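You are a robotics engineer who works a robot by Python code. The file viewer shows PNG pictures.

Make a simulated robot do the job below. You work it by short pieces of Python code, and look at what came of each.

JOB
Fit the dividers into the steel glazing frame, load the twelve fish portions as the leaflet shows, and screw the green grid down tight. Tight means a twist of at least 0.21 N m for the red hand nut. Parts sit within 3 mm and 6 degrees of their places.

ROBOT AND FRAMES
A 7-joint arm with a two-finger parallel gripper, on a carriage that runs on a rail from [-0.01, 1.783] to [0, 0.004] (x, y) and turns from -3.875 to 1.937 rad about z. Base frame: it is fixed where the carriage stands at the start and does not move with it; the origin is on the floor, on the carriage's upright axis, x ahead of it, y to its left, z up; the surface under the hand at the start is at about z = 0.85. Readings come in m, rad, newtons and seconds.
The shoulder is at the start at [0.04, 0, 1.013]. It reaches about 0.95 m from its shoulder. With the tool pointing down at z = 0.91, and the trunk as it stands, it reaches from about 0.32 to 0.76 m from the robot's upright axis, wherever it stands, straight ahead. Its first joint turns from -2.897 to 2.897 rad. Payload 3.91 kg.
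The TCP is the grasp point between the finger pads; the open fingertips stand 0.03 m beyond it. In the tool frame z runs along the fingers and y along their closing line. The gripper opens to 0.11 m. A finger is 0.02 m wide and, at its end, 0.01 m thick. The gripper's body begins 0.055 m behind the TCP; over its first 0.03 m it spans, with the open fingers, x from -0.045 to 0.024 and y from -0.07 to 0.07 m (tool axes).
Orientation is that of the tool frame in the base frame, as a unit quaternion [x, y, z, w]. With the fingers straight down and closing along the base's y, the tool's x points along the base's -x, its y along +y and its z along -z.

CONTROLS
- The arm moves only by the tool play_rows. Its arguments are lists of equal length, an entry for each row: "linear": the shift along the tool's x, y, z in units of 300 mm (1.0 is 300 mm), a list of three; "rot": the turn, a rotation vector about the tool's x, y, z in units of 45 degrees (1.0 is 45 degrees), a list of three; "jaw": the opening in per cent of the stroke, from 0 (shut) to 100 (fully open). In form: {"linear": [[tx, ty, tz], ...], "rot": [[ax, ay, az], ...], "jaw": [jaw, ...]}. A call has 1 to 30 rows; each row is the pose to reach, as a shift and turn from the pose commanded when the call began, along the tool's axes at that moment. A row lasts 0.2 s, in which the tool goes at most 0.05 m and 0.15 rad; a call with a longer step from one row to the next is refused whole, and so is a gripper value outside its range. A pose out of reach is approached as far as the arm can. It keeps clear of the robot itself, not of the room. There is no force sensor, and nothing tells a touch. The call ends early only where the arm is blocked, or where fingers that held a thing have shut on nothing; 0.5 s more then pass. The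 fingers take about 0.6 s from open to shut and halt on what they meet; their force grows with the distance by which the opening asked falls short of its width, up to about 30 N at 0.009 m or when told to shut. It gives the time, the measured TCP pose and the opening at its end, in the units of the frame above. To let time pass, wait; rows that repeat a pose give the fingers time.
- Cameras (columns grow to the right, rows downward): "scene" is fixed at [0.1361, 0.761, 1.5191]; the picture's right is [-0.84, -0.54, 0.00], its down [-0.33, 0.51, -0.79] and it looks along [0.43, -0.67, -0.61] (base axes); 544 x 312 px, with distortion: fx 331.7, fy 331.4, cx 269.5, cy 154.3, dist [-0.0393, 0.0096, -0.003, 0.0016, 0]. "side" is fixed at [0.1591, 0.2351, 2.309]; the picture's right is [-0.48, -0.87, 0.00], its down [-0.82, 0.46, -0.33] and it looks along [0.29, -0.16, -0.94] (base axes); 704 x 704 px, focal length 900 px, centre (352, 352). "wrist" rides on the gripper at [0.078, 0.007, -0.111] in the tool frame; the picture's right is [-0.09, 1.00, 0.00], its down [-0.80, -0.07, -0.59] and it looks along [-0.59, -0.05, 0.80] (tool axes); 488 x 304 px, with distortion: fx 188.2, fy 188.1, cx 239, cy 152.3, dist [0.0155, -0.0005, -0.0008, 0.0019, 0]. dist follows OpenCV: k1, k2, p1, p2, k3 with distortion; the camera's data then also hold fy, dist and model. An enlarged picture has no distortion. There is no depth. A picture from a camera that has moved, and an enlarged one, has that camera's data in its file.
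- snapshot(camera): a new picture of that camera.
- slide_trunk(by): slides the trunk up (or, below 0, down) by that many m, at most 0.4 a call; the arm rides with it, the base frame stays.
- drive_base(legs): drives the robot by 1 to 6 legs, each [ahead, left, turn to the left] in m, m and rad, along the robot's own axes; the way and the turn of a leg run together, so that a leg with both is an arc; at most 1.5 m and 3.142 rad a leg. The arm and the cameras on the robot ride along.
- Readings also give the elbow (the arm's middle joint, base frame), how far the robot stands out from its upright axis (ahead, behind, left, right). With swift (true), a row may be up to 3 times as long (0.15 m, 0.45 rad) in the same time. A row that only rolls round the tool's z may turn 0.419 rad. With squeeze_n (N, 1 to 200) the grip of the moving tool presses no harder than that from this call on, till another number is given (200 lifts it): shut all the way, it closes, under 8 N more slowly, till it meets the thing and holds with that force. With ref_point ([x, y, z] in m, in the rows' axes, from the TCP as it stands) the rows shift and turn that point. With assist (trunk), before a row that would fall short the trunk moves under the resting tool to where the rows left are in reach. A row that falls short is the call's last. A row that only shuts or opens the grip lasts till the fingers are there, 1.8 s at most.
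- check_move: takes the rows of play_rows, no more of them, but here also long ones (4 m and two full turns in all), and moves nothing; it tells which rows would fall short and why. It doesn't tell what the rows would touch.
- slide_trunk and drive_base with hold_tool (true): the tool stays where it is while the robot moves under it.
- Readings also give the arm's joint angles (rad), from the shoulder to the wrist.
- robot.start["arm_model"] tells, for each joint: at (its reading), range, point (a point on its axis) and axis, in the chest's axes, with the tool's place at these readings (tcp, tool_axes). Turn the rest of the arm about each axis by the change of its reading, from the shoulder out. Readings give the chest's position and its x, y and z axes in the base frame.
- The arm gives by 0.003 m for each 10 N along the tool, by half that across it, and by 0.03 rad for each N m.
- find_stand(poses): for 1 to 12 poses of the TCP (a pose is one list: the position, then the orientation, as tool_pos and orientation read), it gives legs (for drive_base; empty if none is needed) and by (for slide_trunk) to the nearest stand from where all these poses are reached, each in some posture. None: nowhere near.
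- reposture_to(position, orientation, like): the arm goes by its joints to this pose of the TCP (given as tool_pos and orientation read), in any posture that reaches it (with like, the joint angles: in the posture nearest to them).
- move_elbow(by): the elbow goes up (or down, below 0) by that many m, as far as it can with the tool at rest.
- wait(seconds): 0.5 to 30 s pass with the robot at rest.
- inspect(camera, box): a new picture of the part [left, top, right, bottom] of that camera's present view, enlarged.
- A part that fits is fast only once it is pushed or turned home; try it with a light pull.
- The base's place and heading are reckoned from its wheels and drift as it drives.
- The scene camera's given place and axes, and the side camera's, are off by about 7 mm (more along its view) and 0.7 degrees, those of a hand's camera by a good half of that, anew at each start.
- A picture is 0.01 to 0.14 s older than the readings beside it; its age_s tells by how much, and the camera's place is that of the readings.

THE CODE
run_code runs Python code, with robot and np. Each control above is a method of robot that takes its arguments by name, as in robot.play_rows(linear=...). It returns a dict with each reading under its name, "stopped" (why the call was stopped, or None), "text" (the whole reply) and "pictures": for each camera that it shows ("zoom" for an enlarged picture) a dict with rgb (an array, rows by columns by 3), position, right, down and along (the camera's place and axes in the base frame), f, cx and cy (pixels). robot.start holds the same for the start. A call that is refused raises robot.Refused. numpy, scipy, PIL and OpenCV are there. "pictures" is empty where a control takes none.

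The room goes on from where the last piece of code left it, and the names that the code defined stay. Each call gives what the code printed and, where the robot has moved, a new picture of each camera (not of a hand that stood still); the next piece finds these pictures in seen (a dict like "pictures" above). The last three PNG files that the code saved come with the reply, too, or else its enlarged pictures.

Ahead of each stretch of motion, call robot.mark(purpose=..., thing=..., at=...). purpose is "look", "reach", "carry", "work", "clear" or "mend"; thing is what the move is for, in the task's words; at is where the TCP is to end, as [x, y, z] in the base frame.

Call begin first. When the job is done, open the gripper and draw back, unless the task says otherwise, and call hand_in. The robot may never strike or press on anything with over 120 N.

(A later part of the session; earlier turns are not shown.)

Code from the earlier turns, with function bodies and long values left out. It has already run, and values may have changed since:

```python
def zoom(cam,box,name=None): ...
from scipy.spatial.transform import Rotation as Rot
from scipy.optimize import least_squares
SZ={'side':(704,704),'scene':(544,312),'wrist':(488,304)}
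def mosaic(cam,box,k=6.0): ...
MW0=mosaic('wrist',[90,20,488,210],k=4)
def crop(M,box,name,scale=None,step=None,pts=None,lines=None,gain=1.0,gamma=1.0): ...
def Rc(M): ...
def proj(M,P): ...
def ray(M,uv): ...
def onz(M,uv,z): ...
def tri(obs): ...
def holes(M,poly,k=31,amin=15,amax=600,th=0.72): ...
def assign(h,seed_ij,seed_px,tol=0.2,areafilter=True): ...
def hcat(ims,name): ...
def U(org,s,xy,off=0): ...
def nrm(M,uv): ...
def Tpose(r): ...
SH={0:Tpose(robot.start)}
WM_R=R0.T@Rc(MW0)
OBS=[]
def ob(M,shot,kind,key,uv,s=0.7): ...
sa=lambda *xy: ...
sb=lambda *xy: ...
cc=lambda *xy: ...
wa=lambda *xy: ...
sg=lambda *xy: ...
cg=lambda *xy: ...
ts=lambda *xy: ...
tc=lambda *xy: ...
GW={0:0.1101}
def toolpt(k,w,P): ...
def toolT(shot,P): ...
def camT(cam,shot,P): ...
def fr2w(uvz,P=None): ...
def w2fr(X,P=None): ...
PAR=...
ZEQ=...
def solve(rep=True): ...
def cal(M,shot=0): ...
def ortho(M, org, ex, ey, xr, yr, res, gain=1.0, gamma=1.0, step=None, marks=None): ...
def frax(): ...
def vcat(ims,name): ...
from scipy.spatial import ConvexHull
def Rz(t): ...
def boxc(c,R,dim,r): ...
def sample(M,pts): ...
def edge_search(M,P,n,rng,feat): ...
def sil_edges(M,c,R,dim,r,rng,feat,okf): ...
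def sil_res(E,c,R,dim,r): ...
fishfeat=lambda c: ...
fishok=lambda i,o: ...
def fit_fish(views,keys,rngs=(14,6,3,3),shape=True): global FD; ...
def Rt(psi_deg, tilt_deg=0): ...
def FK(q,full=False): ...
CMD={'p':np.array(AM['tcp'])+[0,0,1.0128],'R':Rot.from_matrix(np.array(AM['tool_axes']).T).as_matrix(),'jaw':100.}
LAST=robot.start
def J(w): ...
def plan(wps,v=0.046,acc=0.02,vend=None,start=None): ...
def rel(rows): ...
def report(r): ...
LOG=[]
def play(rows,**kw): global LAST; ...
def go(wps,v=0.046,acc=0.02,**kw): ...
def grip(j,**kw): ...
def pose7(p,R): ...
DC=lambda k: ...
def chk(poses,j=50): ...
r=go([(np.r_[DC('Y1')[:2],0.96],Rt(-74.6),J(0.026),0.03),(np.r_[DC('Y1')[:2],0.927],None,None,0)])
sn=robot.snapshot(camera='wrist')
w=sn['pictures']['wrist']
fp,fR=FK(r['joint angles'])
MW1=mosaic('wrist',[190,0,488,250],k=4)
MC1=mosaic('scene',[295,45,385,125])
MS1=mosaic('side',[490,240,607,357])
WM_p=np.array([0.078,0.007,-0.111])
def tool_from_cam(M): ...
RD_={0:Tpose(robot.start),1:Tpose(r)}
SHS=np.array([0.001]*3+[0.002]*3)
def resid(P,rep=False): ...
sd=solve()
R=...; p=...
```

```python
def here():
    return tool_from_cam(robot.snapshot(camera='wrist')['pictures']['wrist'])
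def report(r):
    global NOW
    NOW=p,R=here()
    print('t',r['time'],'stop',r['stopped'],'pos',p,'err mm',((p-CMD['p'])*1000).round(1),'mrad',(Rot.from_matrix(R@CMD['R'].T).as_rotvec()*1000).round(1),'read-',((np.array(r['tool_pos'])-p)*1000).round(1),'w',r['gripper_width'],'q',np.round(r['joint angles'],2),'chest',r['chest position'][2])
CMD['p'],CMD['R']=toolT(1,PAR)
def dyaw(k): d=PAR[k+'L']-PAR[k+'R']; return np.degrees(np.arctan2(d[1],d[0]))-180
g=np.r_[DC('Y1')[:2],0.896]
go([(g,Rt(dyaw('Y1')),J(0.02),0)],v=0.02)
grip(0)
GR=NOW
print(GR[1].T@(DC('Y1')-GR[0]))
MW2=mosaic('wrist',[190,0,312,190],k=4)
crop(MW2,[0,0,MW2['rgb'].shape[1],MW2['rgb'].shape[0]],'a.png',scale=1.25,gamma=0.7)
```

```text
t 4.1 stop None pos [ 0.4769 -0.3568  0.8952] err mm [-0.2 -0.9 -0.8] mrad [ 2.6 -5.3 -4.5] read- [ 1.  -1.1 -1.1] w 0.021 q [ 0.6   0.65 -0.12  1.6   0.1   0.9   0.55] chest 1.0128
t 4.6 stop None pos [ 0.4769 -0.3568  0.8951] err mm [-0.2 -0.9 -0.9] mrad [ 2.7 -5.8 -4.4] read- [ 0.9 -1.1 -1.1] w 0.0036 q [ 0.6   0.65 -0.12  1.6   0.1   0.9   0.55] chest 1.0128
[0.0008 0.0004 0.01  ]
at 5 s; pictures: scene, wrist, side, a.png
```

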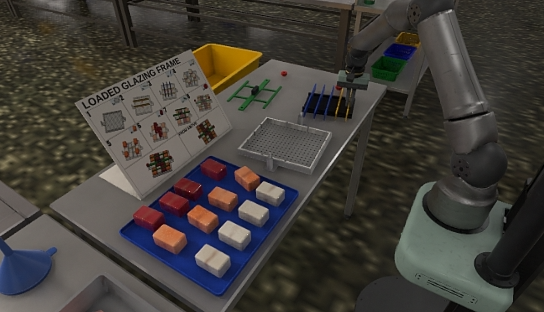

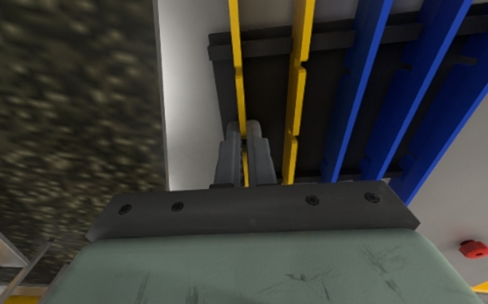

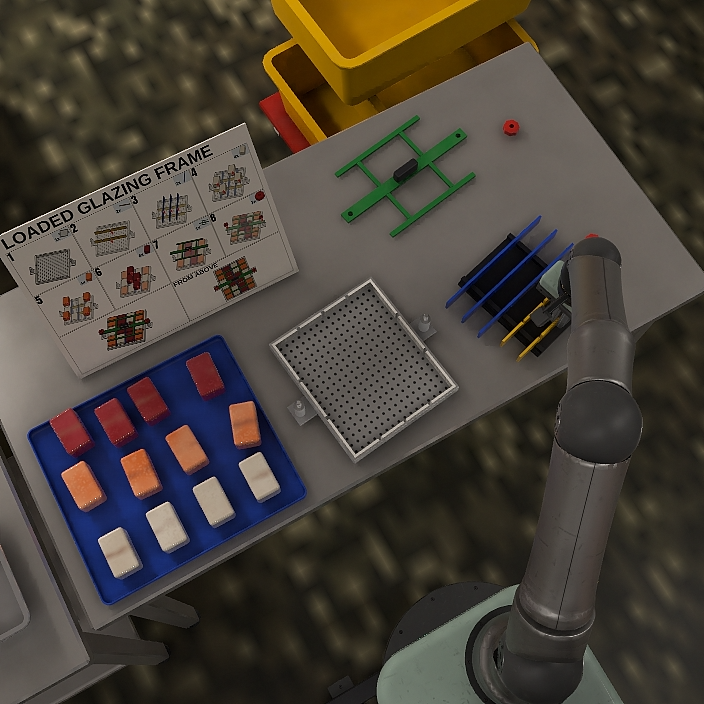

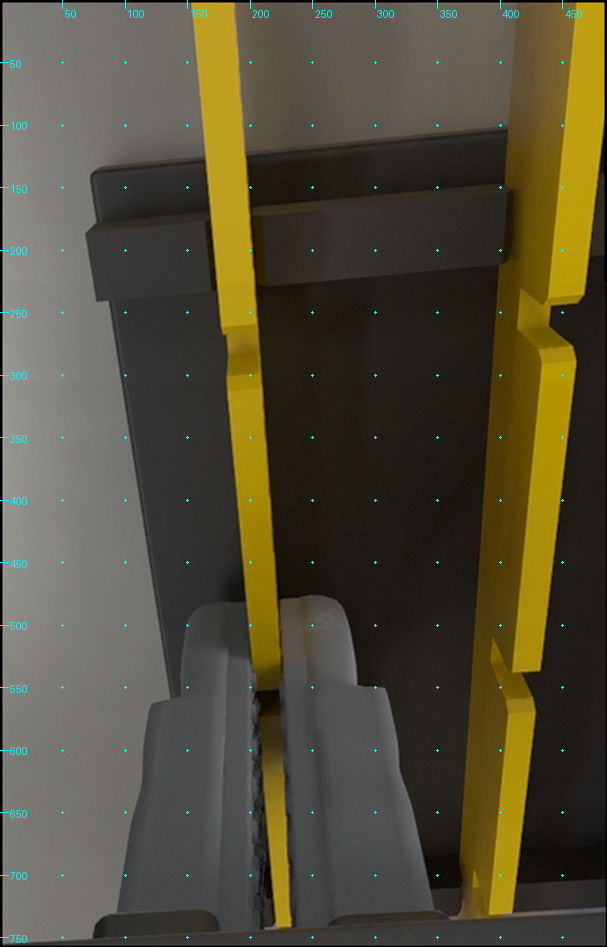

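```python
FY=lambda:np.degrees(PAR['frame'][3])
tgt=fr2w([0.0393,0,0.018+0.004+0.037])
robot.mark(purpose='carry',thing='yellow divider',at=[*map(float,fr2w([0.0393,0,0.036]))])
p=CMD['p']
r=go([(p+[0,0,0.02],None,None,0,0.015),(np.r_[p[:2],0.98],None,None,0.035),(np.r_[tgt[:2],0.975],Rt(FY()-90),None,0.03),(tgt,None,None,0,0.02)])
def px_raw(cam,X):
    p,R=camT(cam,0,PAR); q=(np.asarray(X)-p)@R; x,y=q[...,0]/q[...,2],q[...,1]/q[...,2]
    if cam=='scene':
        r2=x*x+y*y; k=1-0.0393*r2+0.0096*r2*r2; return np.stack([269.5+331.7*x*k,154.3+331.4*y*k],-1)
    return np.stack([352+900.5*x,352+900.5*y],-1)
def look(cam,X,k=6):
    W,H=SZ[cam]; c=px_raw(cam,X); w,h=W/k/2,H/k/2
    c=np.clip(c,[w,h],[W-w,H-h])
    z=robot.inspect(camera=cam,box=[int(round(c[0]-w)),int(round(c[1]-h)),int(round(c[0]+w)),int(round(c[1]+h))])['pictures']['zoom']; z['cam']=cam
    return cal(z)
def full(M,scale=1,**kw): return crop(M,[0,0,M['rgb'].shape[1],M['rgb'].shape[0]],None,scale=scale,**kw)
MS3=cal(mosaic('side',[262,262,470,470])); MC3=cal(mosaic('scene',[232,85,340,180])); MW3=mosaic('wrist',[110,0,350,190],k=3)
full(MS3,0.9,gamma=0.7).save('a.png'); full(MC3,2,gamma=0.7).save('b.png'); full(MW3,1.5,gamma=0.7).save('c.png')
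```

```text
t 8.4 stop None pos [ 0.6055 -0.0182  0.9173] err mm [ 1.7 -2.1  0.7] mrad [-2.5 -5.2  2.3] read- [-1.7  0.4 -1. ] w 0.0036 q [-0.01  0.62 -0.06  1.58  0.04  0.94  1.39] chest 1.0129
at 8 s; pictures: scene, wrist, side, a.png, b.png, c.png
```

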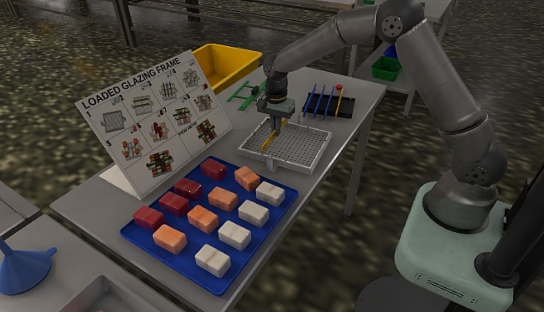

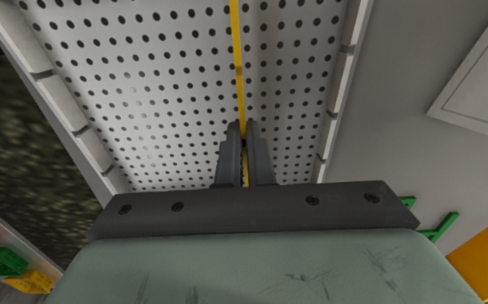

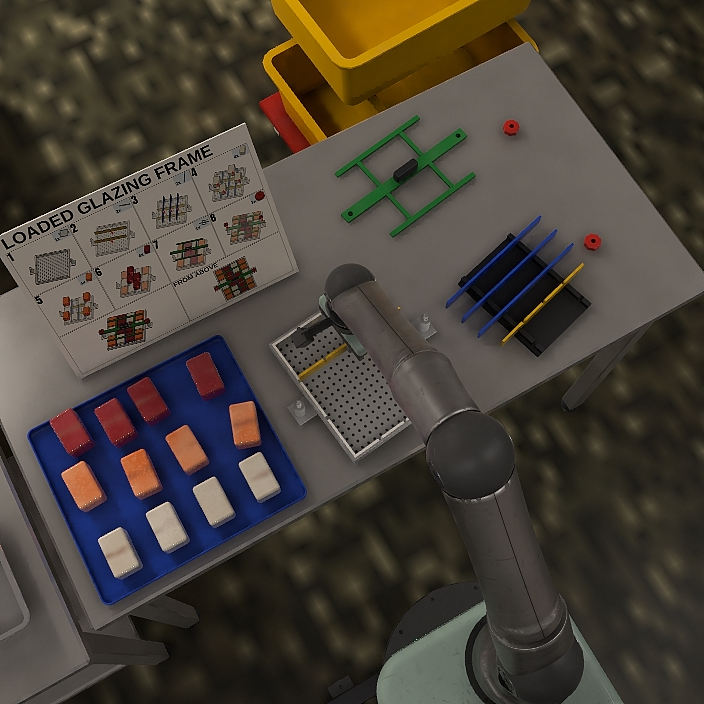

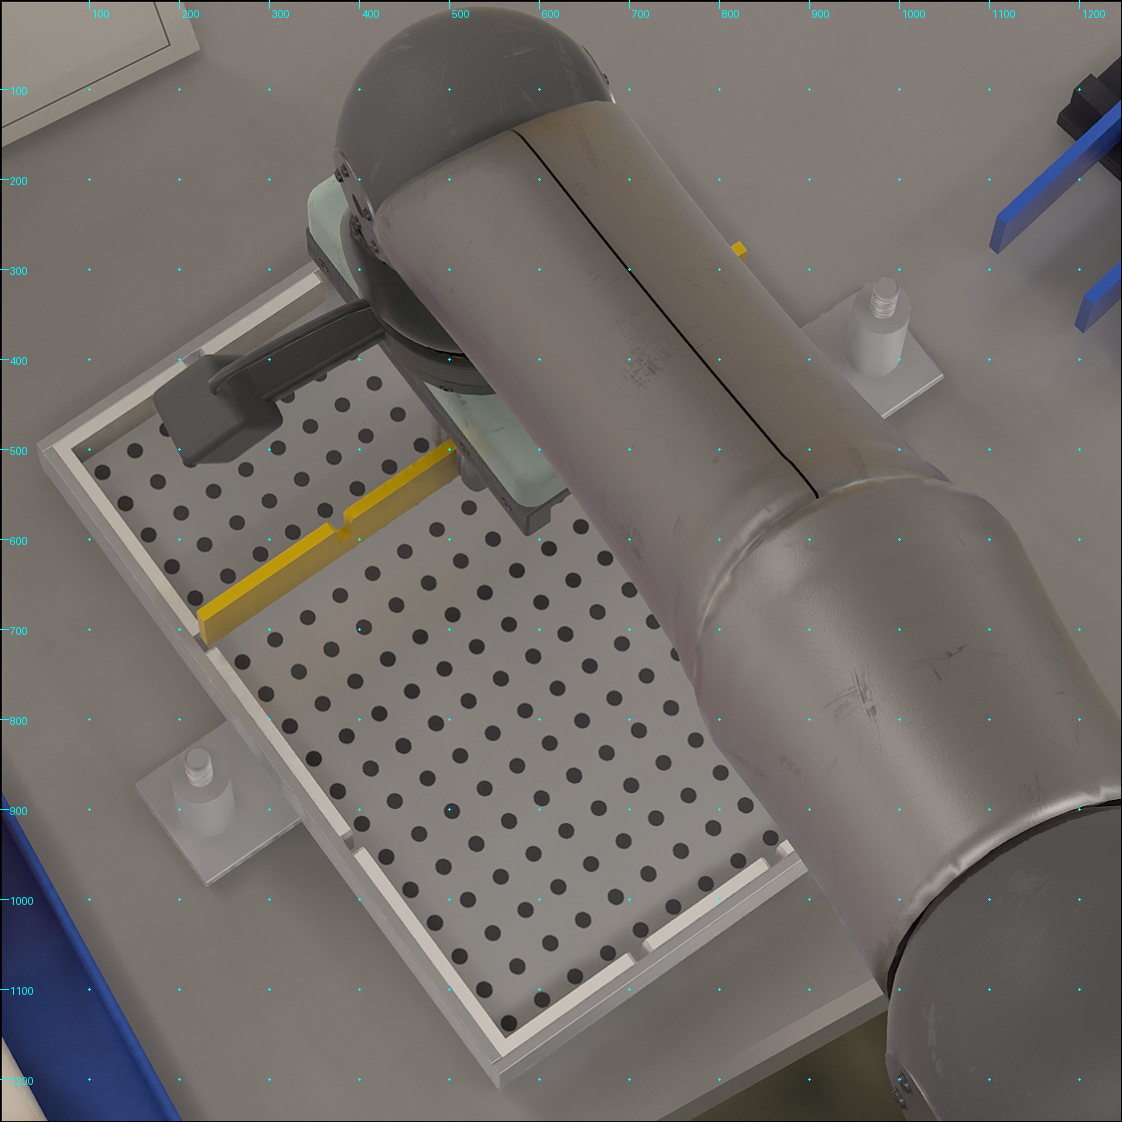

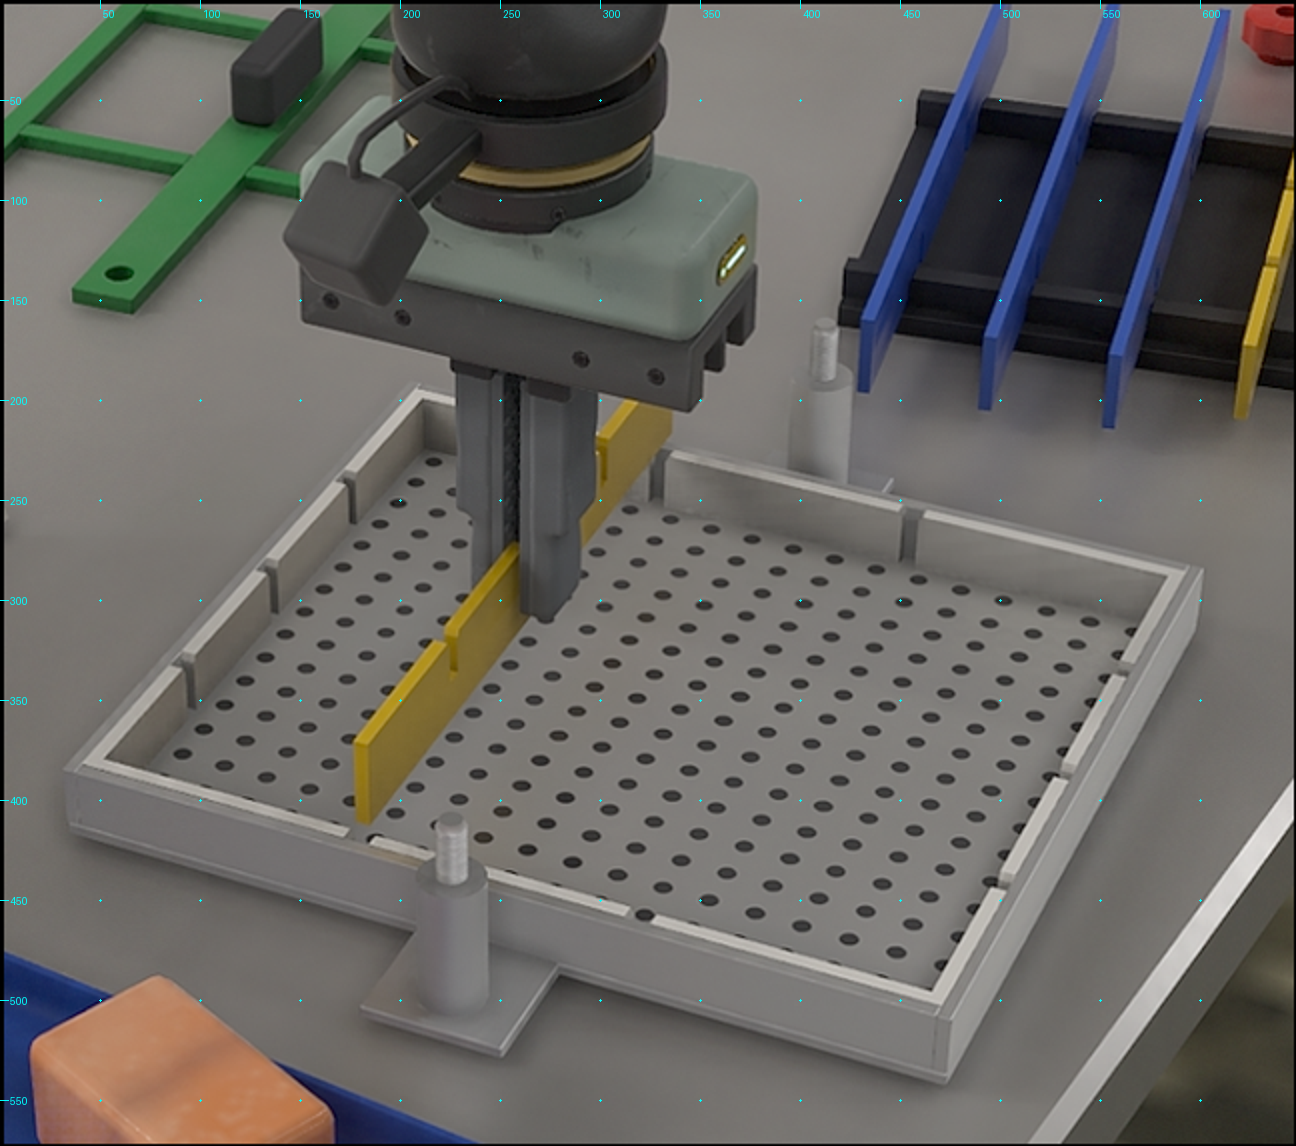

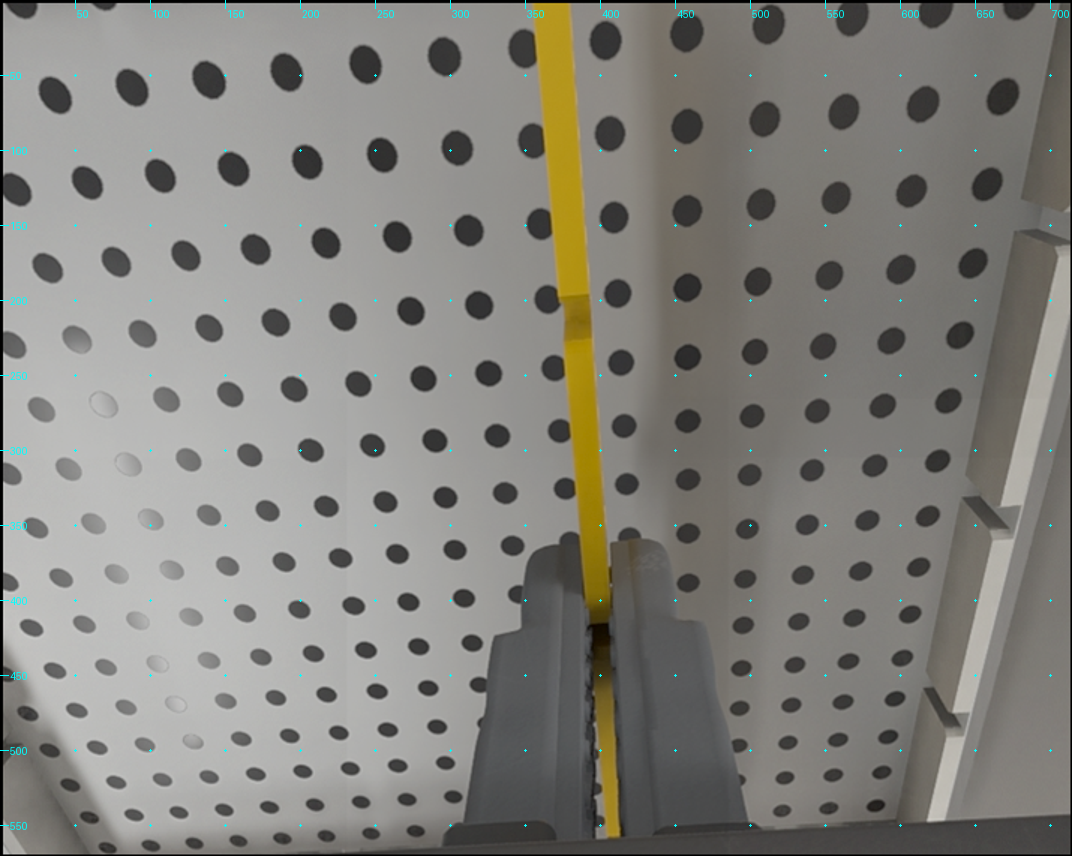

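```python
def wrist_holes(MW,T=None,k=41):
    p,R=T or tool_from_cam(MW)
    SH['tmp']=(p,R); M=cal(MW,'tmp'); del SH['tmp']
    h_,w_=M['rgb'].shape[:2]
    h=holes(M,[[0,0],[w_,0],[w_,h_],[0,h_]],k=k,amin=25,amax=1500,th=0.6)
    if len(h)<8: return None
    g=w2fr(onz(M,h[:,:2],PAR['frame'][2]))[:,:2]/PAR['frame'][4:6]
    ins=(np.abs(g[:,0])<9)&(np.abs(g[:,1])<8)
    off=np.angle(np.exp(2j*np.pi*(g[ins]-0.5)).mean(0))/2/np.pi
    ij=np.floor(g-off)+0.5; ok=ins&(np.abs(g-off-ij).max(1)<0.07)
    Jx=onz(M,h[:,:2]+[1,0],PAR['frame'][2])-onz(M,h[:,:2],PAR['frame'][2]); Jy=onz(M,h[:,:2]+[0,1],PAR['frame'][2])-onz(M,h[:,:2],PAR['frame'][2])
    a=h[:,2]*np.linalg.norm(np.cross(Jx,Jy),axis=1); ok&=np.abs(a/np.median(a[ok])-1)<0.1
    return ij[ok],h[ok,:2]
def addshot(MW,n=None,nmax=40):
    n=max(SH)+1 if n is None else n
    SH[n]=tool_from_cam(MW); GW[n]=LAST['gripper_width']; RD_[n]=Tpose(LAST)
    a=wrist_holes(MW)
    if a is not None: ob(MW,n,'holes',a[0],a[1],1.0); print('holes',len(a[0]))
    return n
n=addshot(MW3)
for k,v in dict(bs1=(331,300.5),bs2=(403,317.5),bs3=(581,358.5),bs4=(656.5,376)).items(): ob(MC3,n,'t',k,U((0,0),2,v),0.4)
sd=solve()
for k in ['side','scene','wrist','frame','tip','bs']+[('sh',i) for i in SH]: print(k,PAR[k],sd[k])
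DIM={'Y':np.array([0.2058,0.004,0.026]),'B':np.array([0.2384,0.004,0.026])}
FEAT={'Y':(lambda c:c[...,0]-c[...,2],lambda i,o:(i[:,0]-i[:,2]>35)&(o[:,0]-o[:,2]<30)),
      'B':(lambda c:c[...,2]-c[...,0],lambda i,o:(i[:,2]-i[:,0]>20)&(o[:,2]-o[:,0]<14))}
def fit_box(views,c,R,dim,col,r=0.0,prior=(0.004,0.004,0.004,0.01,0.01,0.01),rngs=(10,5,3,3)):
    x=np.zeros(7)
    T=lambda x:(c+x[:3],Rot.from_rotvec(x[3:6]).as_matrix()@R)
    for rng in rngs:
        E=sum([sil_edges(M,*T(x),dim,r,rng,*FEAT[col]) for M in views],[])
        s=least_squares(lambda x:np.r_[(sil_res(E,*T(x),dim,r)-x[6])/0.0002,x[:6]/prior,x[6]/0.0001],x,loss='soft_l1',f_scale=rng/3,x_scale=1e-3); x=s.x
    sdv=np.sqrt(np.diag(np.linalg.inv(s.jac.T@s.jac)))
    print(' n',len(s.fun),'med res mm',round(np.median(np.abs(s.fun))*0.2,3),'sd',(sdv*1000).round(2),'grow',round(x[6]*1000,2))
    return T(x)+(E,)
def sil_edges(M,c,R,dim,r,rng,feat,okf):
    X=boxc(c,R,dim,r); q=proj(M,X); h=ConvexHull(q).vertices; out=[]
    for a,b in zip(h,np.roll(h,-1)):
        t=q[b]-q[a]; L=np.linalg.norm(t)
        if L<6: continue
        nn=np.cross(X[a]-M['position'],X[b]-M['position']); nn/=np.linalg.norm(nn)
        sgn=-np.sign(nn@(c-M['position'])); nn*=sgn
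        n=np.array([t[1],-t[0]])/L; m=min(0.35,4/L)
        P=proj(M,X[a]+np.linspace(m,1-m,int(np.clip(L/5,5,60)))[:,None]*(X[b]-X[a])+r*nn)
        E,st=edge_search(M,P,n,rng,feat)
        ok=okf(sample(M,E-2.5*n),sample(M,E+3*n))&(E[:,0]>6)&(E[:,1]>6)&(E[:,0]<M['rgb'].shape[1]-6)&(E[:,1]<M['rgb'].shape[0]-6)
        if ok.sum()>1: out.append((M,a,b,sgn,ray(M,E[ok]),E[ok]))
    return out
MS3,MC3,W3=cal(MS3),cal(MC3),cal(MW3,n)
tp,tR=toolT(n,PAR)
def show_div(c,R,dim):
    print(' centre',(w2fr(c)*1000).round(2),'bottom ends',[(w2fr(c+R@np.array([s*dim[0]/2,0,dim[2]/2]))*1000).round(2) for s in (1,-1)],'down axis',R[:,2])
for views in ([MS3,MC3],[MS3,MC3,W3]):
    c,R,E=fit_box(views,tp+tR@[0.0008,0,0.023],tR,DIM['Y'],'Y'); show_div(c,R,DIM['Y']); print(' in hand',tR.T@(c-tp),Rot.from_matrix(tR.T@R).as_rotvec())
def show_edges(E,views,name,scale=(1.2,3,1)):
    ims=[]
    for M,s in zip(views,scale):
        pts=[e[5] for e in E if e[0] is M]
        if not pts: continue
        pts=np.concatenate(pts); lo=pts.min(0)-30; hi=pts.max(0)+30
        ims.append(crop(M,[*lo,*hi],None,scale=s,pts=pts,gamma=0.7))
    hcat(ims,name)
show_edges(E,views,'a.png')
print([np.linalg.norm(PAR[k+'L']-PAR[k+'R']) for k in ('Y1','Y2','B1')])
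```

```text
holes 160
side 0 holes  0.1
scene 0 holes  0.14
wrist 0 holes  0.09
wrist 2 holes  0.15
side [ 0.0037  0.0005 -0.0014 -0.003   0.003  -0.0019] [0.0016 0.0013 0.0037 0.0007 0.0009 0.0017]
scene [-0.0032  0.0067  0.0071 -0.0051  0.006   0.0153] [0.002  0.0014 0.003  0.0006 0.0014 0.0011]
wrist [-0.0038 -0.0025  0.0003  0.0026  0.0002 -0.0098] [0.0002 0.0006 0.0009 0.0013 0.0012 0.0014]
frame [ 0.566  -0.0211  0.8574  0.1203  0.0129  0.0125] [0.0008 0.0008 0.0012 0.0017 0.     0.    ]
tip [0.0097 0.0007 0.0298] [0.0002 0.0002 0.001 ]
bs [ 0.023   0.0459  0.0251 -0.0636] [0.0002 0.0001 0.0001 0.001 ]
('sh', 0) [ 0.0001  0.0001 -0.      0.0008 -0.0004 -0.0007] [0.0007 0.0007 0.0007 0.0011 0.0013 0.0012]
('sh', 1) [ 0.001  -0.0005  0.     -0.0003 -0.0002  0.0003] [0.0007 0.0007 0.0006 0.0014 0.0011 0.0013]
('sh', 2) [-0.0012  0.0003  0.0001  0.001   0.0002 -0.0008] [0.0008 0.0008 0.0006 0.0013 0.001  0.0012]
 n 163 med res mm 0.028 sd [0.07 0.07 0.14 1.95 4.5  0.83 0.05] grow 0.15
 centre [38.24 -0.4  36.25] bottom ends [array([ 38.12, 102.46,  22.9 ]), array([  38.71, -103.34,   23.61])] down axis [ 0.0136 -0.0018 -0.9999]
 in hand [ 0.0011 -0.0003  0.0238] [-0.0084 -0.0014  0.0005]
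 n 240 med res mm 0.079 sd [0.04 0.08 0.08 1.3  1.54 0.63 0.02] grow -0.04
 centre [38.23 -0.38 36.26] bottom ends [array([ 38.13, 102.42,  22.48]), array([  38.21, -103.37,   24.05])] down axis [-0.0034 -0.0081 -1.    ]
 in hand [ 0.0011 -0.0003  0.0238] [ 0.0092 -0.0056  0.0029]
[np.float64(0.20657139714946735), np.float64(0.20633928738328833), np.float64(0.23913302203701478)]
at 8 s; pictures: a.png
```

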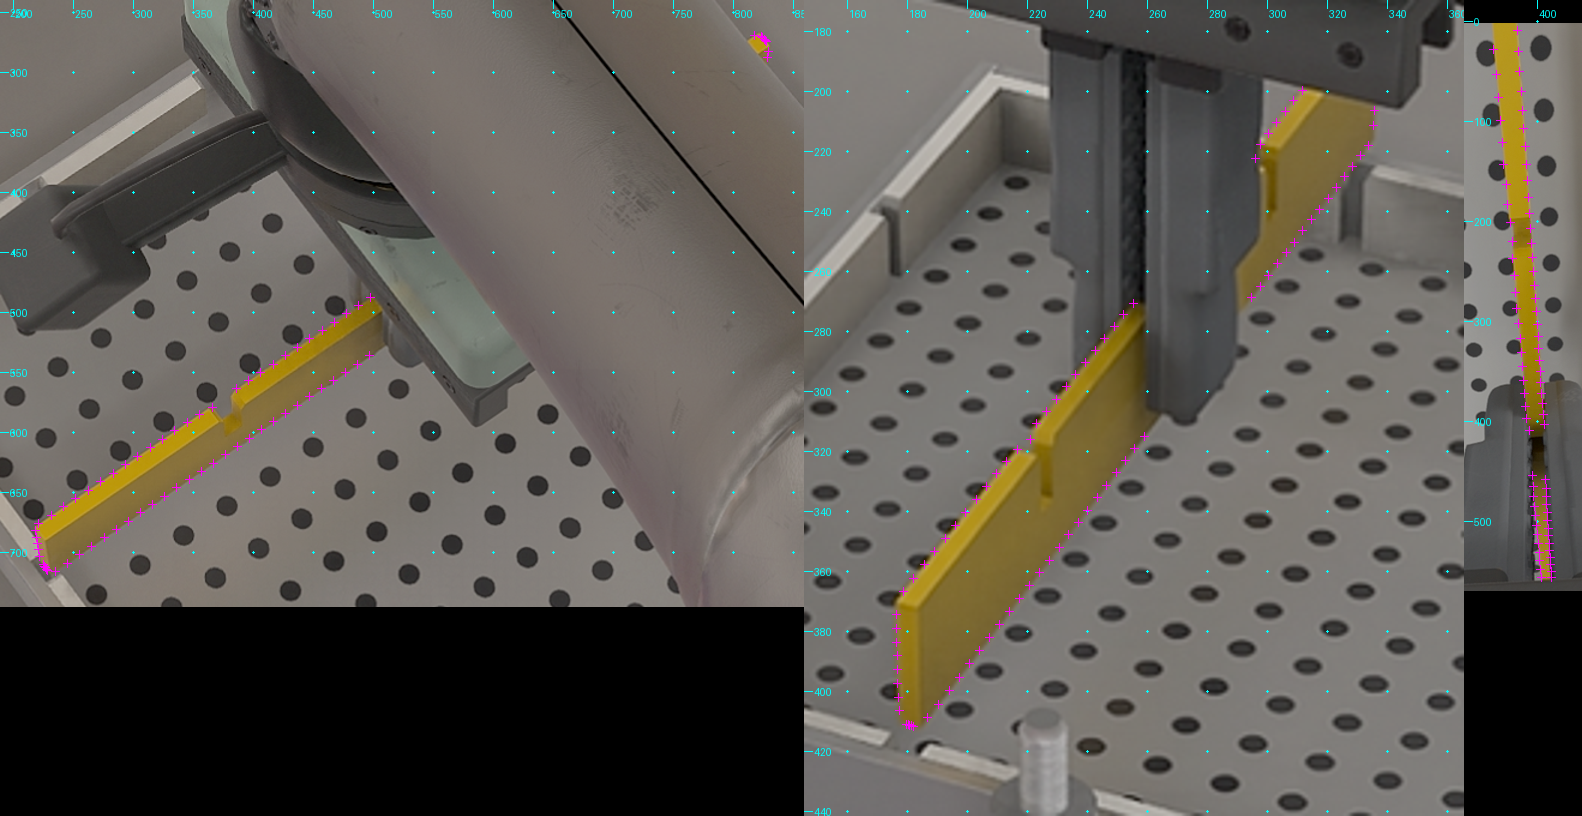

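```python
DIM={'Y':np.array([0.2064,0.004,0.026]),'B':np.array([0.2391,0.004,0.026])}
eu,ev,ez=frax()
def meas_div(col,name='a.png',inhand=(0.0005,0,0.0235)):
    tp,tR=NOW; c0=tp+tR@inhand
    views=[look('side',c0+tR[:,0]*0.05),look('side',c0-tR[:,0]*0.05),look('scene',c0)]
    c,R,E=fit_box(views,c0,tR,DIM[col],col,prior=(0.004,0.004,0.004,0.005,0.005,0.005),rngs=(12,6,3,3)); show_div(c,R,DIM[col]); print(' in hand',tR.T@(c-tp),Rot.from_matrix(tR.T@R).as_rotvec())
    show_edges(E,views,name,scale=(1,1,2))
    return c,R
go([(CMD['p']+0.0011*eu+0.0004*ev-0.0035*ez,None,None,0)],v=0.003)
c,R=meas_div('Y')
```

```text
t 9.1 stop None pos [ 0.6064 -0.0177  0.9146] err mm [ 1.5 -2.1  1.5] mrad [-1.3 -2.5  1.8] read- [ 0.8  1.9 -2.5] w 0.0036 q [-0.01  0.62 -0.06  1.58  0.04  0.94  1.39] chest 1.0128
 n 199 med res mm 0.024 sd [0.06 0.06 0.12 1.52 3.17 0.67 0.04] grow 0.0
 centre [39.66 -0.37 33.54] bottom ends [array([ 39.35, 102.78,  20.2 ]), array([  39.99, -103.62,   20.89])] down axis [ 0.001  -0.0032 -1.    ]
 in hand [ 0.0011 -0.0009  0.0236] [ 0.0017 -0.0018  0.0005]
at 9 s; pictures: scene, wrist, side, a.png
```

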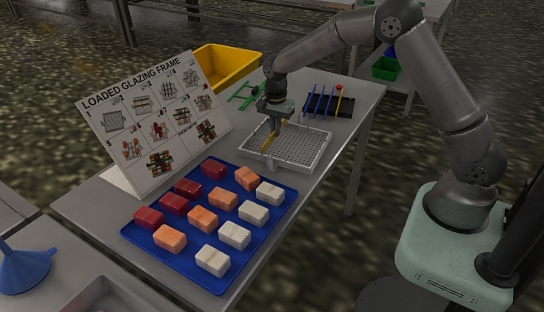

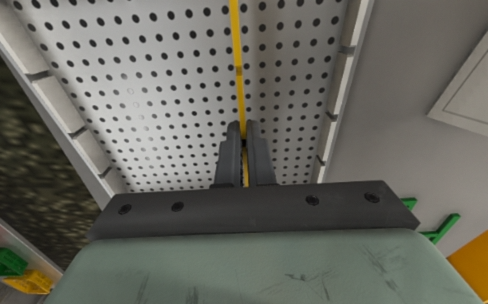

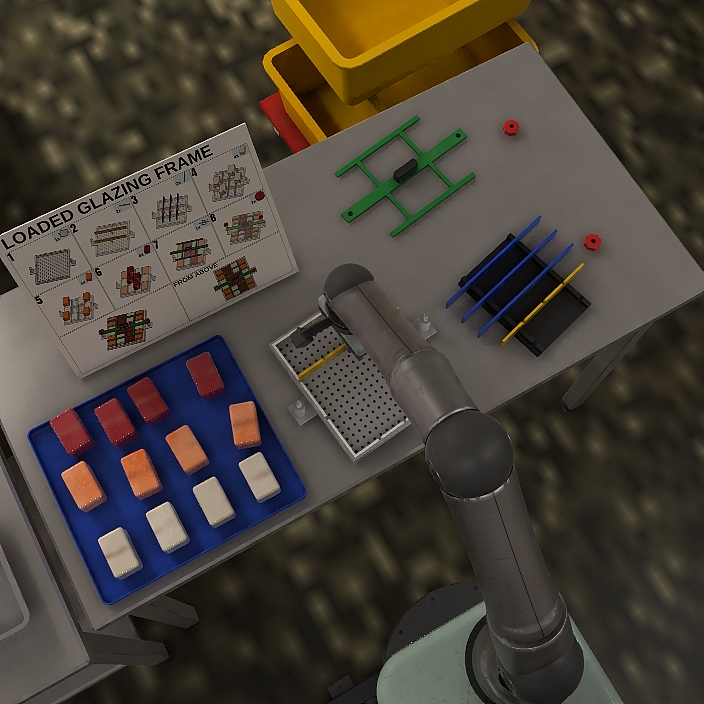

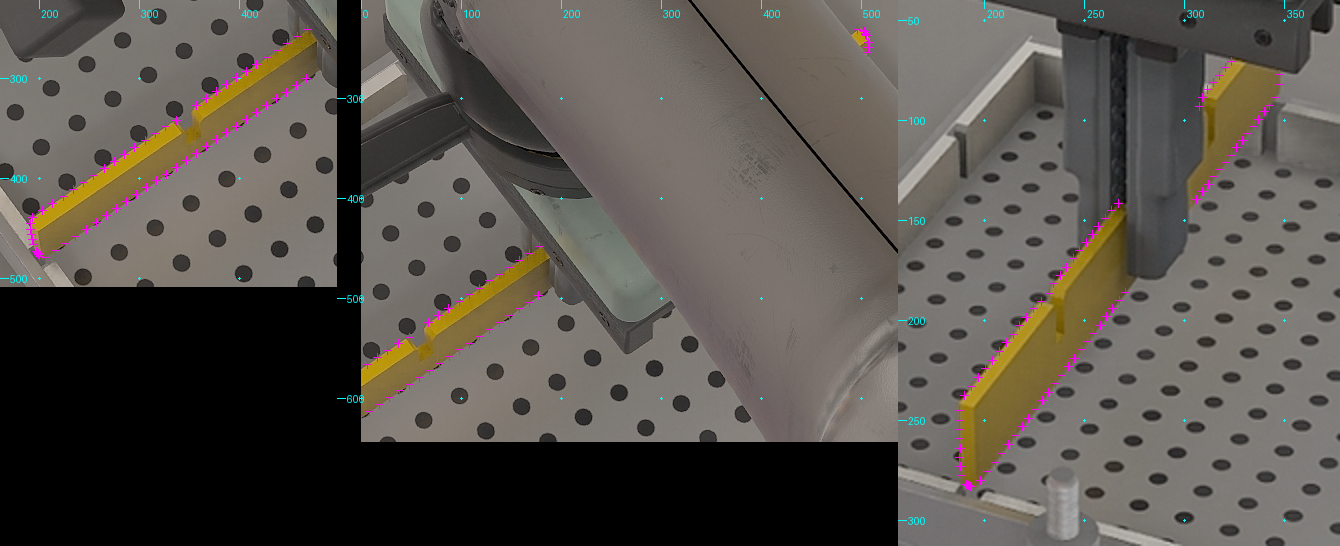

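```python
p=CMD['p']-0.00025*eu+0.0005*ev
go([(p-0.0012*ez,None,None,0.0005,0.002),(p-0.008*ez,None,None,0,0.003)])
c,R=meas_div('Y')
```

```text
t 10.4 stop None pos [ 0.6059 -0.0174  0.9048] err mm [ 1.3 -2.3 -0.3] mrad [-2.5 -3.6  2.6] read- [-0.5  0.7 -1.8] w 0.0036 q [-0.01  0.64 -0.06  1.58  0.04  0.92  1.39] chest 1.0129
 n 184 med res mm 0.03 sd [0.07 0.07 0.14 1.9  3.65 0.83 0.04] grow 0.02
 centre [39.78  0.25 25.29] bottom ends [array([ 39.67, 103.43,  12.11]), array([  39.92, -102.97,   12.48])] down axis [ 0.0013 -0.0017 -1.    ]
 in hand [ 0.0015 -0.0003  0.0221] [0.0022 0.0011 0.0032]
at 10 s; pictures: scene, wrist, side, a.png
```

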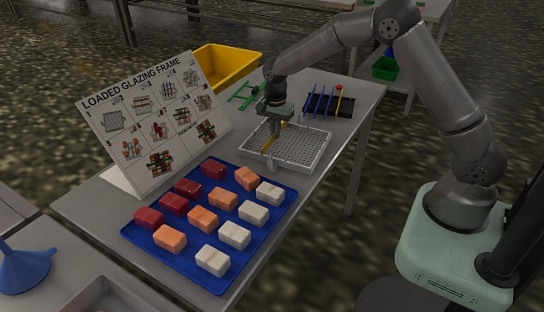

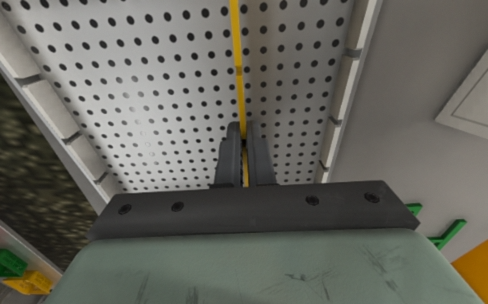

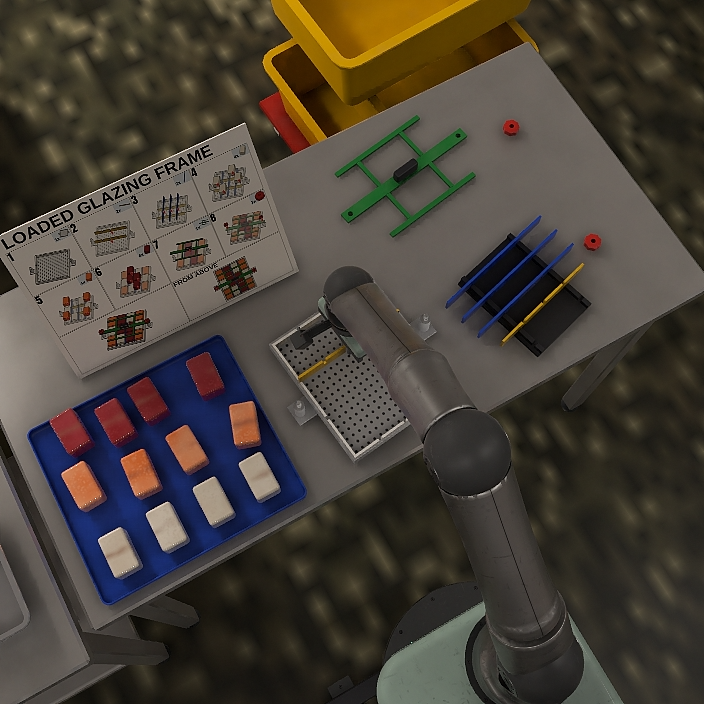

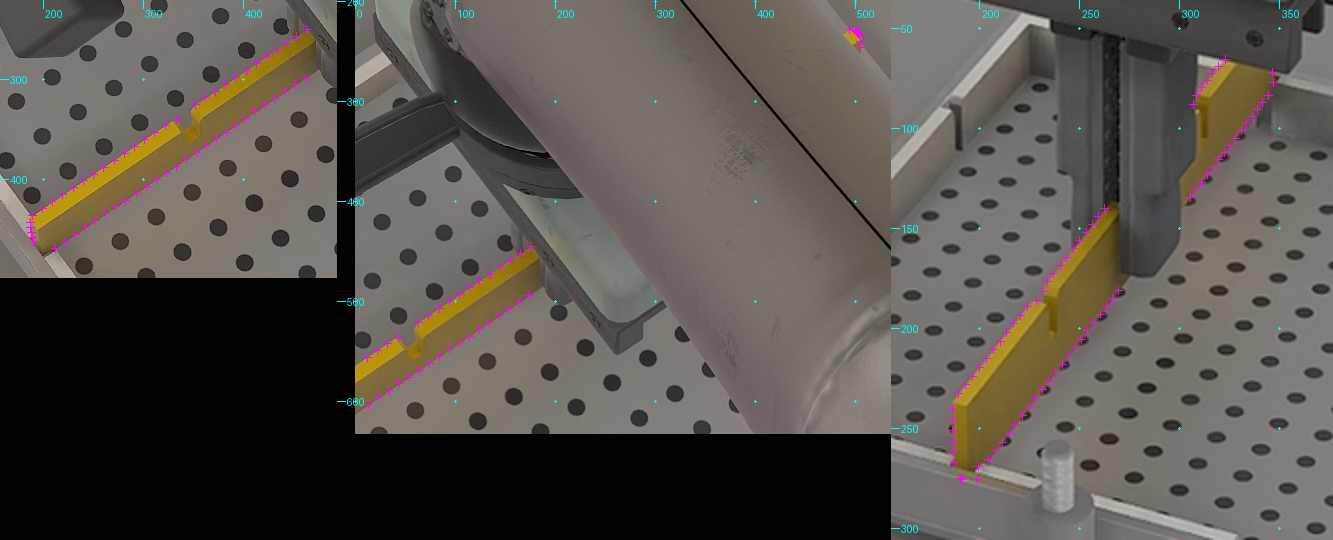

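```python
robot.mark(purpose='work',thing='yellow divider',at=[*map(float,CMD['p']-0.0145*ez)])
go([(CMD['p']-0.0002*eu-0.0002*ev-0.0145*ez,None,None,0,0.005)])
c,R=meas_div('Y')
```

```text
t 11.5 stop None pos [ 0.6066 -0.0156  0.8931] err mm [ 2.2 -0.3  2.6] mrad [ 2.5 -4.2  0.9] read- [ 0.1 -0.3 -0.2] w 0.0036 q [-0.01  0.65 -0.06  1.59  0.05  0.89  1.38] chest 1.013
 n 129 med res mm 0.034 sd [0.11 0.1  0.21 2.5  5.08 1.12 0.05] grow 0.02
 centre [39.84  0.36 12.37] bottom ends [array([ 39.66, 103.58,  -0.48]), array([  40.02, -102.82,   -0.77])] down axis [-0.      0.0014 -1.    ]
 in hand [-0.0003 -0.0012  0.0233] [ 0.0044 -0.0005  0.001 ]
at 12 s; pictures: scene, wrist, side, a.png
```

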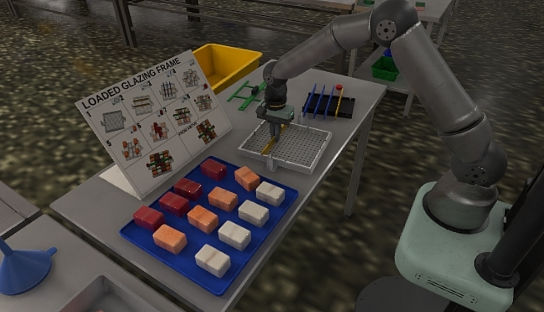

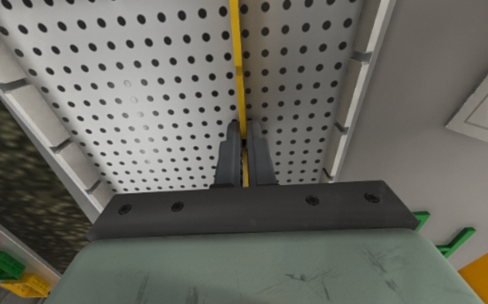

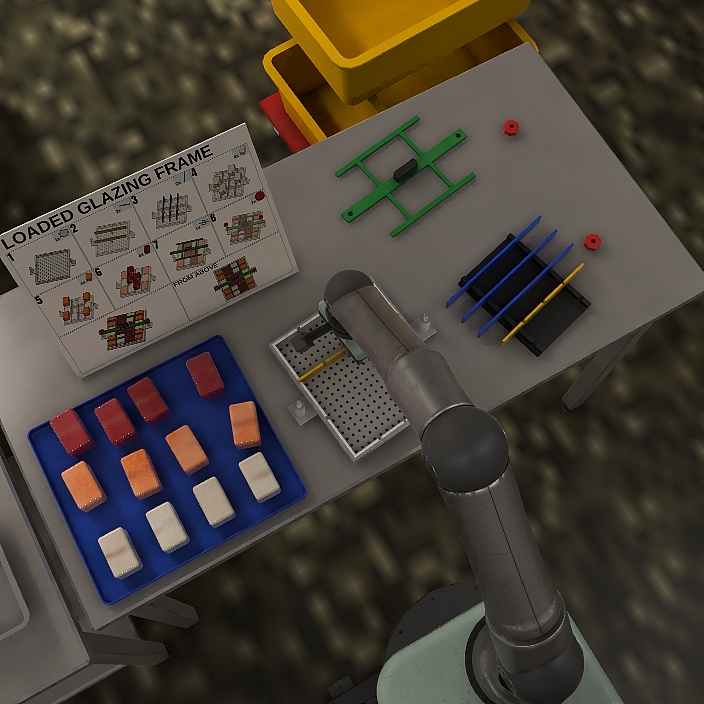

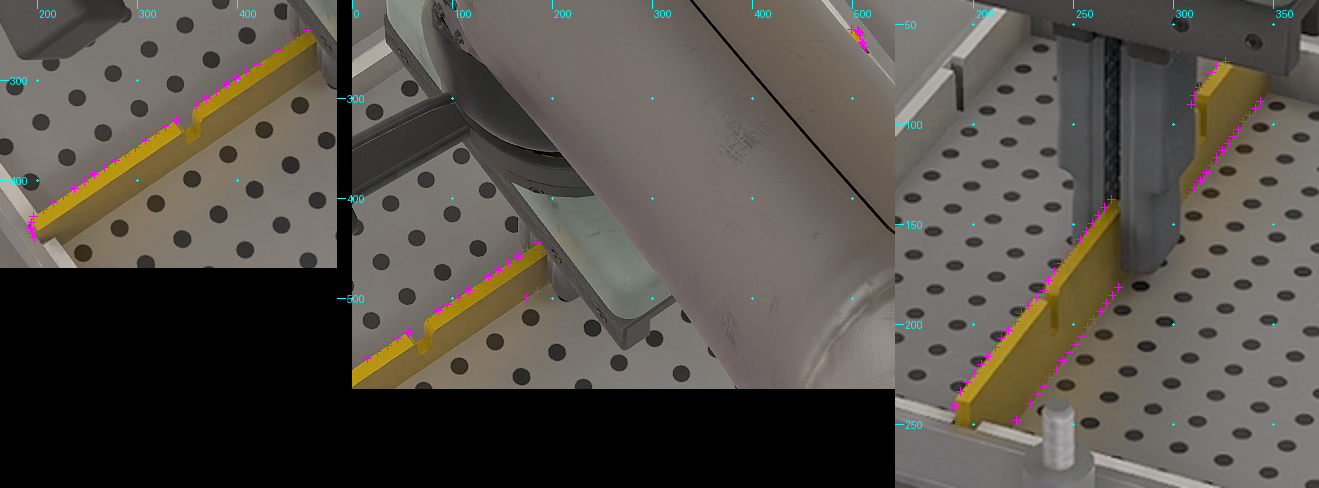

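```python
# book-keeping only: go back to the unbroken chain of commanded poses
Q=Rot.from_rotvec([0.0008,-0.0029,-0.0038]).as_matrix()
CMD['p']=LOG[0][0]['p']+Q@(CMD['p']-[0.4779,-0.3548,0.9284])+[0,0,0.0014]; CMD['R']=Q@CMD['R']
def to_divider(k):
    p=CMD['p']; g=np.r_[DC(k)[:2],0.896]
    robot.mark(purpose='clear',thing=('yellow' if k in('Y2','B1') else 'blue')+' divider',at=[float(p[0]),float(p[1]),0.96])
    play([(p+[0,0,0.001],CMD['R'],J(0.02))])
    robot.mark(purpose='reach',thing=('yellow' if k[0]=='Y' else 'blue')+' divider',at=[*map(float,g)])
    go([(np.r_[p[:2],0.975],None,None,0.04),(np.r_[g[:2],0.97],Rt(dyaw(k)),J(0.024),0.035),(np.r_[g[:2],0.925],None,None,0,0.03),(g,None,None,0,0.015)])
to_divider('Y2')
def wrist_div(k,name='a.png'):
    z=robot.inspect(camera='wrist',box=[120,0,364,190])['pictures']['zoom']; z['cam']='wrist'
    SH['tmp']=NOW; M=cal(z,'tmp'); del SH['tmp']
    tp,tR=NOW
    c,R,E=fit_box([M],DC(k)-[0,0,0.013],Rt(dyaw(k)),DIM[k[0]],k[0],prior=(0.004,0.004,0.0005,0.001,0.001,0.01))
    print('divider in tool frame',tR.T@(c-tp),Rot.from_matrix(tR.T@R).as_rotvec())
    show_edges(E,[M],name,scale=(2,))
wrist_div('Y2')
```

```text
t 12.2 stop None pos [ 0.6059 -0.0158  0.891 ] err mm [ 0.3  1.1 -1.2] mrad [1.4 0.1 6.8] read- [ 0.1 -1.  -1. ] w 0.0204 q [-0.01  0.65 -0.06  1.59  0.05  0.89  1.38] chest 1.0128
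t 15.7 stop None pos [ 0.5152 -0.3453  0.8965] err mm [0.9 0.8 0.5] mrad [3.  5.6 3.9] read- [-1.3 -1.4 -1.2] w 0.0232 q [ 0.56  0.7  -0.11  1.49  0.08  0.96  0.61] chest 1.0128
 n 93 med res mm 0.064 sd [1.05 3.86 0.51 1.   1.   0.63 0.03] grow 0.07
divider in tool frame [-0.0006 -0.0012  0.0245] [-0.0047 -0.0045  0.0045]
at 16 s; pictures: scene, wrist, side, a.png
```

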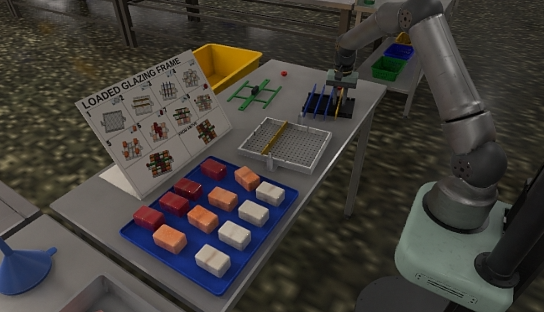

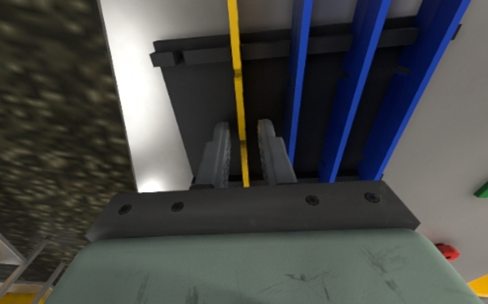

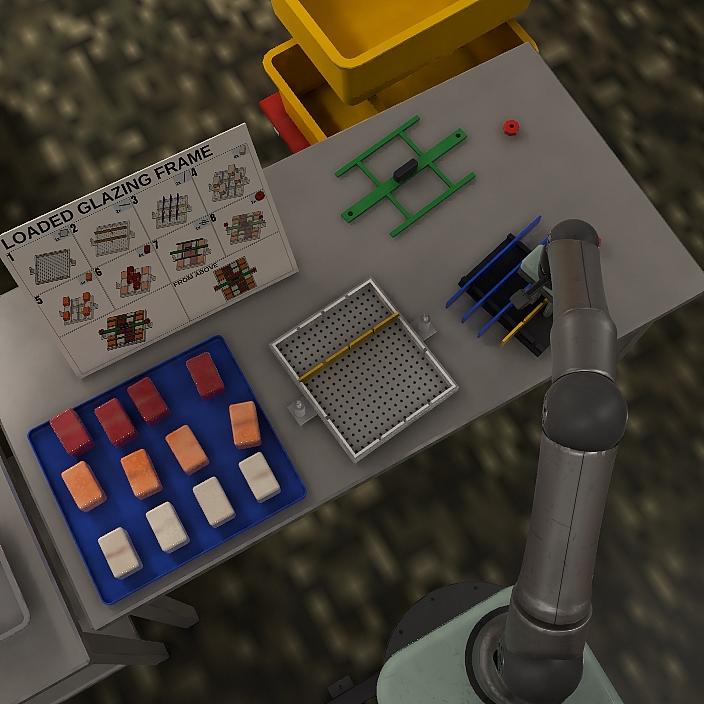

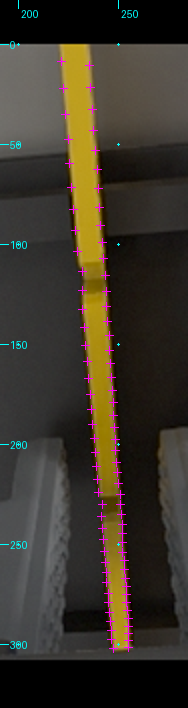

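```python
def check_frame():
    z=robot.inspect(camera='side',box=[262,266,466,470])['pictures']['zoom']; z['cam']='side'; M=cal(z)
    h=holes(M,proj(M,fr2w([[.115,.099,0],[.115,-.099,0],[-.115,-.099,0],[-.115,.099,0]])),k=19,amin=45,amax=130)
    g=w2fr(onz(M,h[:,:2],PAR['frame'][2]))[:,:2]; pt=PAR['frame'][4:6]
    m=(np.floor(g/pt)+0.5)*pt; d=g-m
    s=least_squares(lambda x:(d-x[:2]-x[2]*np.c_[-m[:,1],m[:,0]]).ravel()*1000,np.zeros(3),loss='cauchy',f_scale=0.1)
    print('frame moved by mm, mm, mrad',(s.x*1000).round(2),len(h),np.median(np.abs(s.fun)).round(3)); return s.x
check_frame()
play([(CMD['p']-0.0008*CMD['R'][:,1],CMD['R'],0)])
assert 0.002<LAST['gripper_width']<0.005
def carry_div(k,u,v,psi,zb):
    tgt=fr2w([u,v,zb+0.037])
    robot.mark(purpose='carry',thing=('yellow' if k[0]=='Y' else 'blue')+' divider',at=[*map(float,fr2w([u,v,0.036]))])
    p=CMD['p']
    go([(p+[0,0,0.02],None,None,0,0.015),(np.r_[p[:2],0.98],None,None,0.035),(np.r_[tgt[:2],0.978],Rt(psi),None,0.03),(tgt,None,None,0,0.02)])
carry_div('Y2',-0.0394,0.0005,FY()-90-0.15,0.021)
c,R=meas_div('Y')
```

```text
frame moved by mm, mm, mrad [0.16 0.01 0.03] 243 0.033
t 16.4 stop None pos [ 0.5132 -0.3469  0.8957] err mm [-0.3 -0.6 -0.3] mrad [-3.6  0.9  2.5] read- [0.6 0.7 0.4] w 0.0034 q [ 0.56  0.7  -0.11  1.5   0.08  0.94  0.62] chest 1.0128
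t 19.9 stop None pos [ 0.5279 -0.0237  0.9157] err mm [1.1 1.7 0.3] mrad [-0.1 -6.1  3.3] read- [-1.1 -0.2 -1.5] w 0.0034 q [ 0.02  0.45 -0.04  1.88  0.02  0.81  1.38] chest 1.0124
 n 184 med res mm 0.03 sd [0.07 0.09 0.17 2.07 4.21 0.84 0.05] grow 0.07
 centre [-38.95   1.07  33.72] bottom ends [array([-38.87, 104.29,  20.95]), array([ -38.9 , -102.11,   20.49])] down axis [ 0.0042  0.0027 -1.    ]
 in hand [-0.0009 -0.001   0.0246] [0.0016 0.003  0.0008]
at 20 s; pictures: scene, wrist, side, a.png
```

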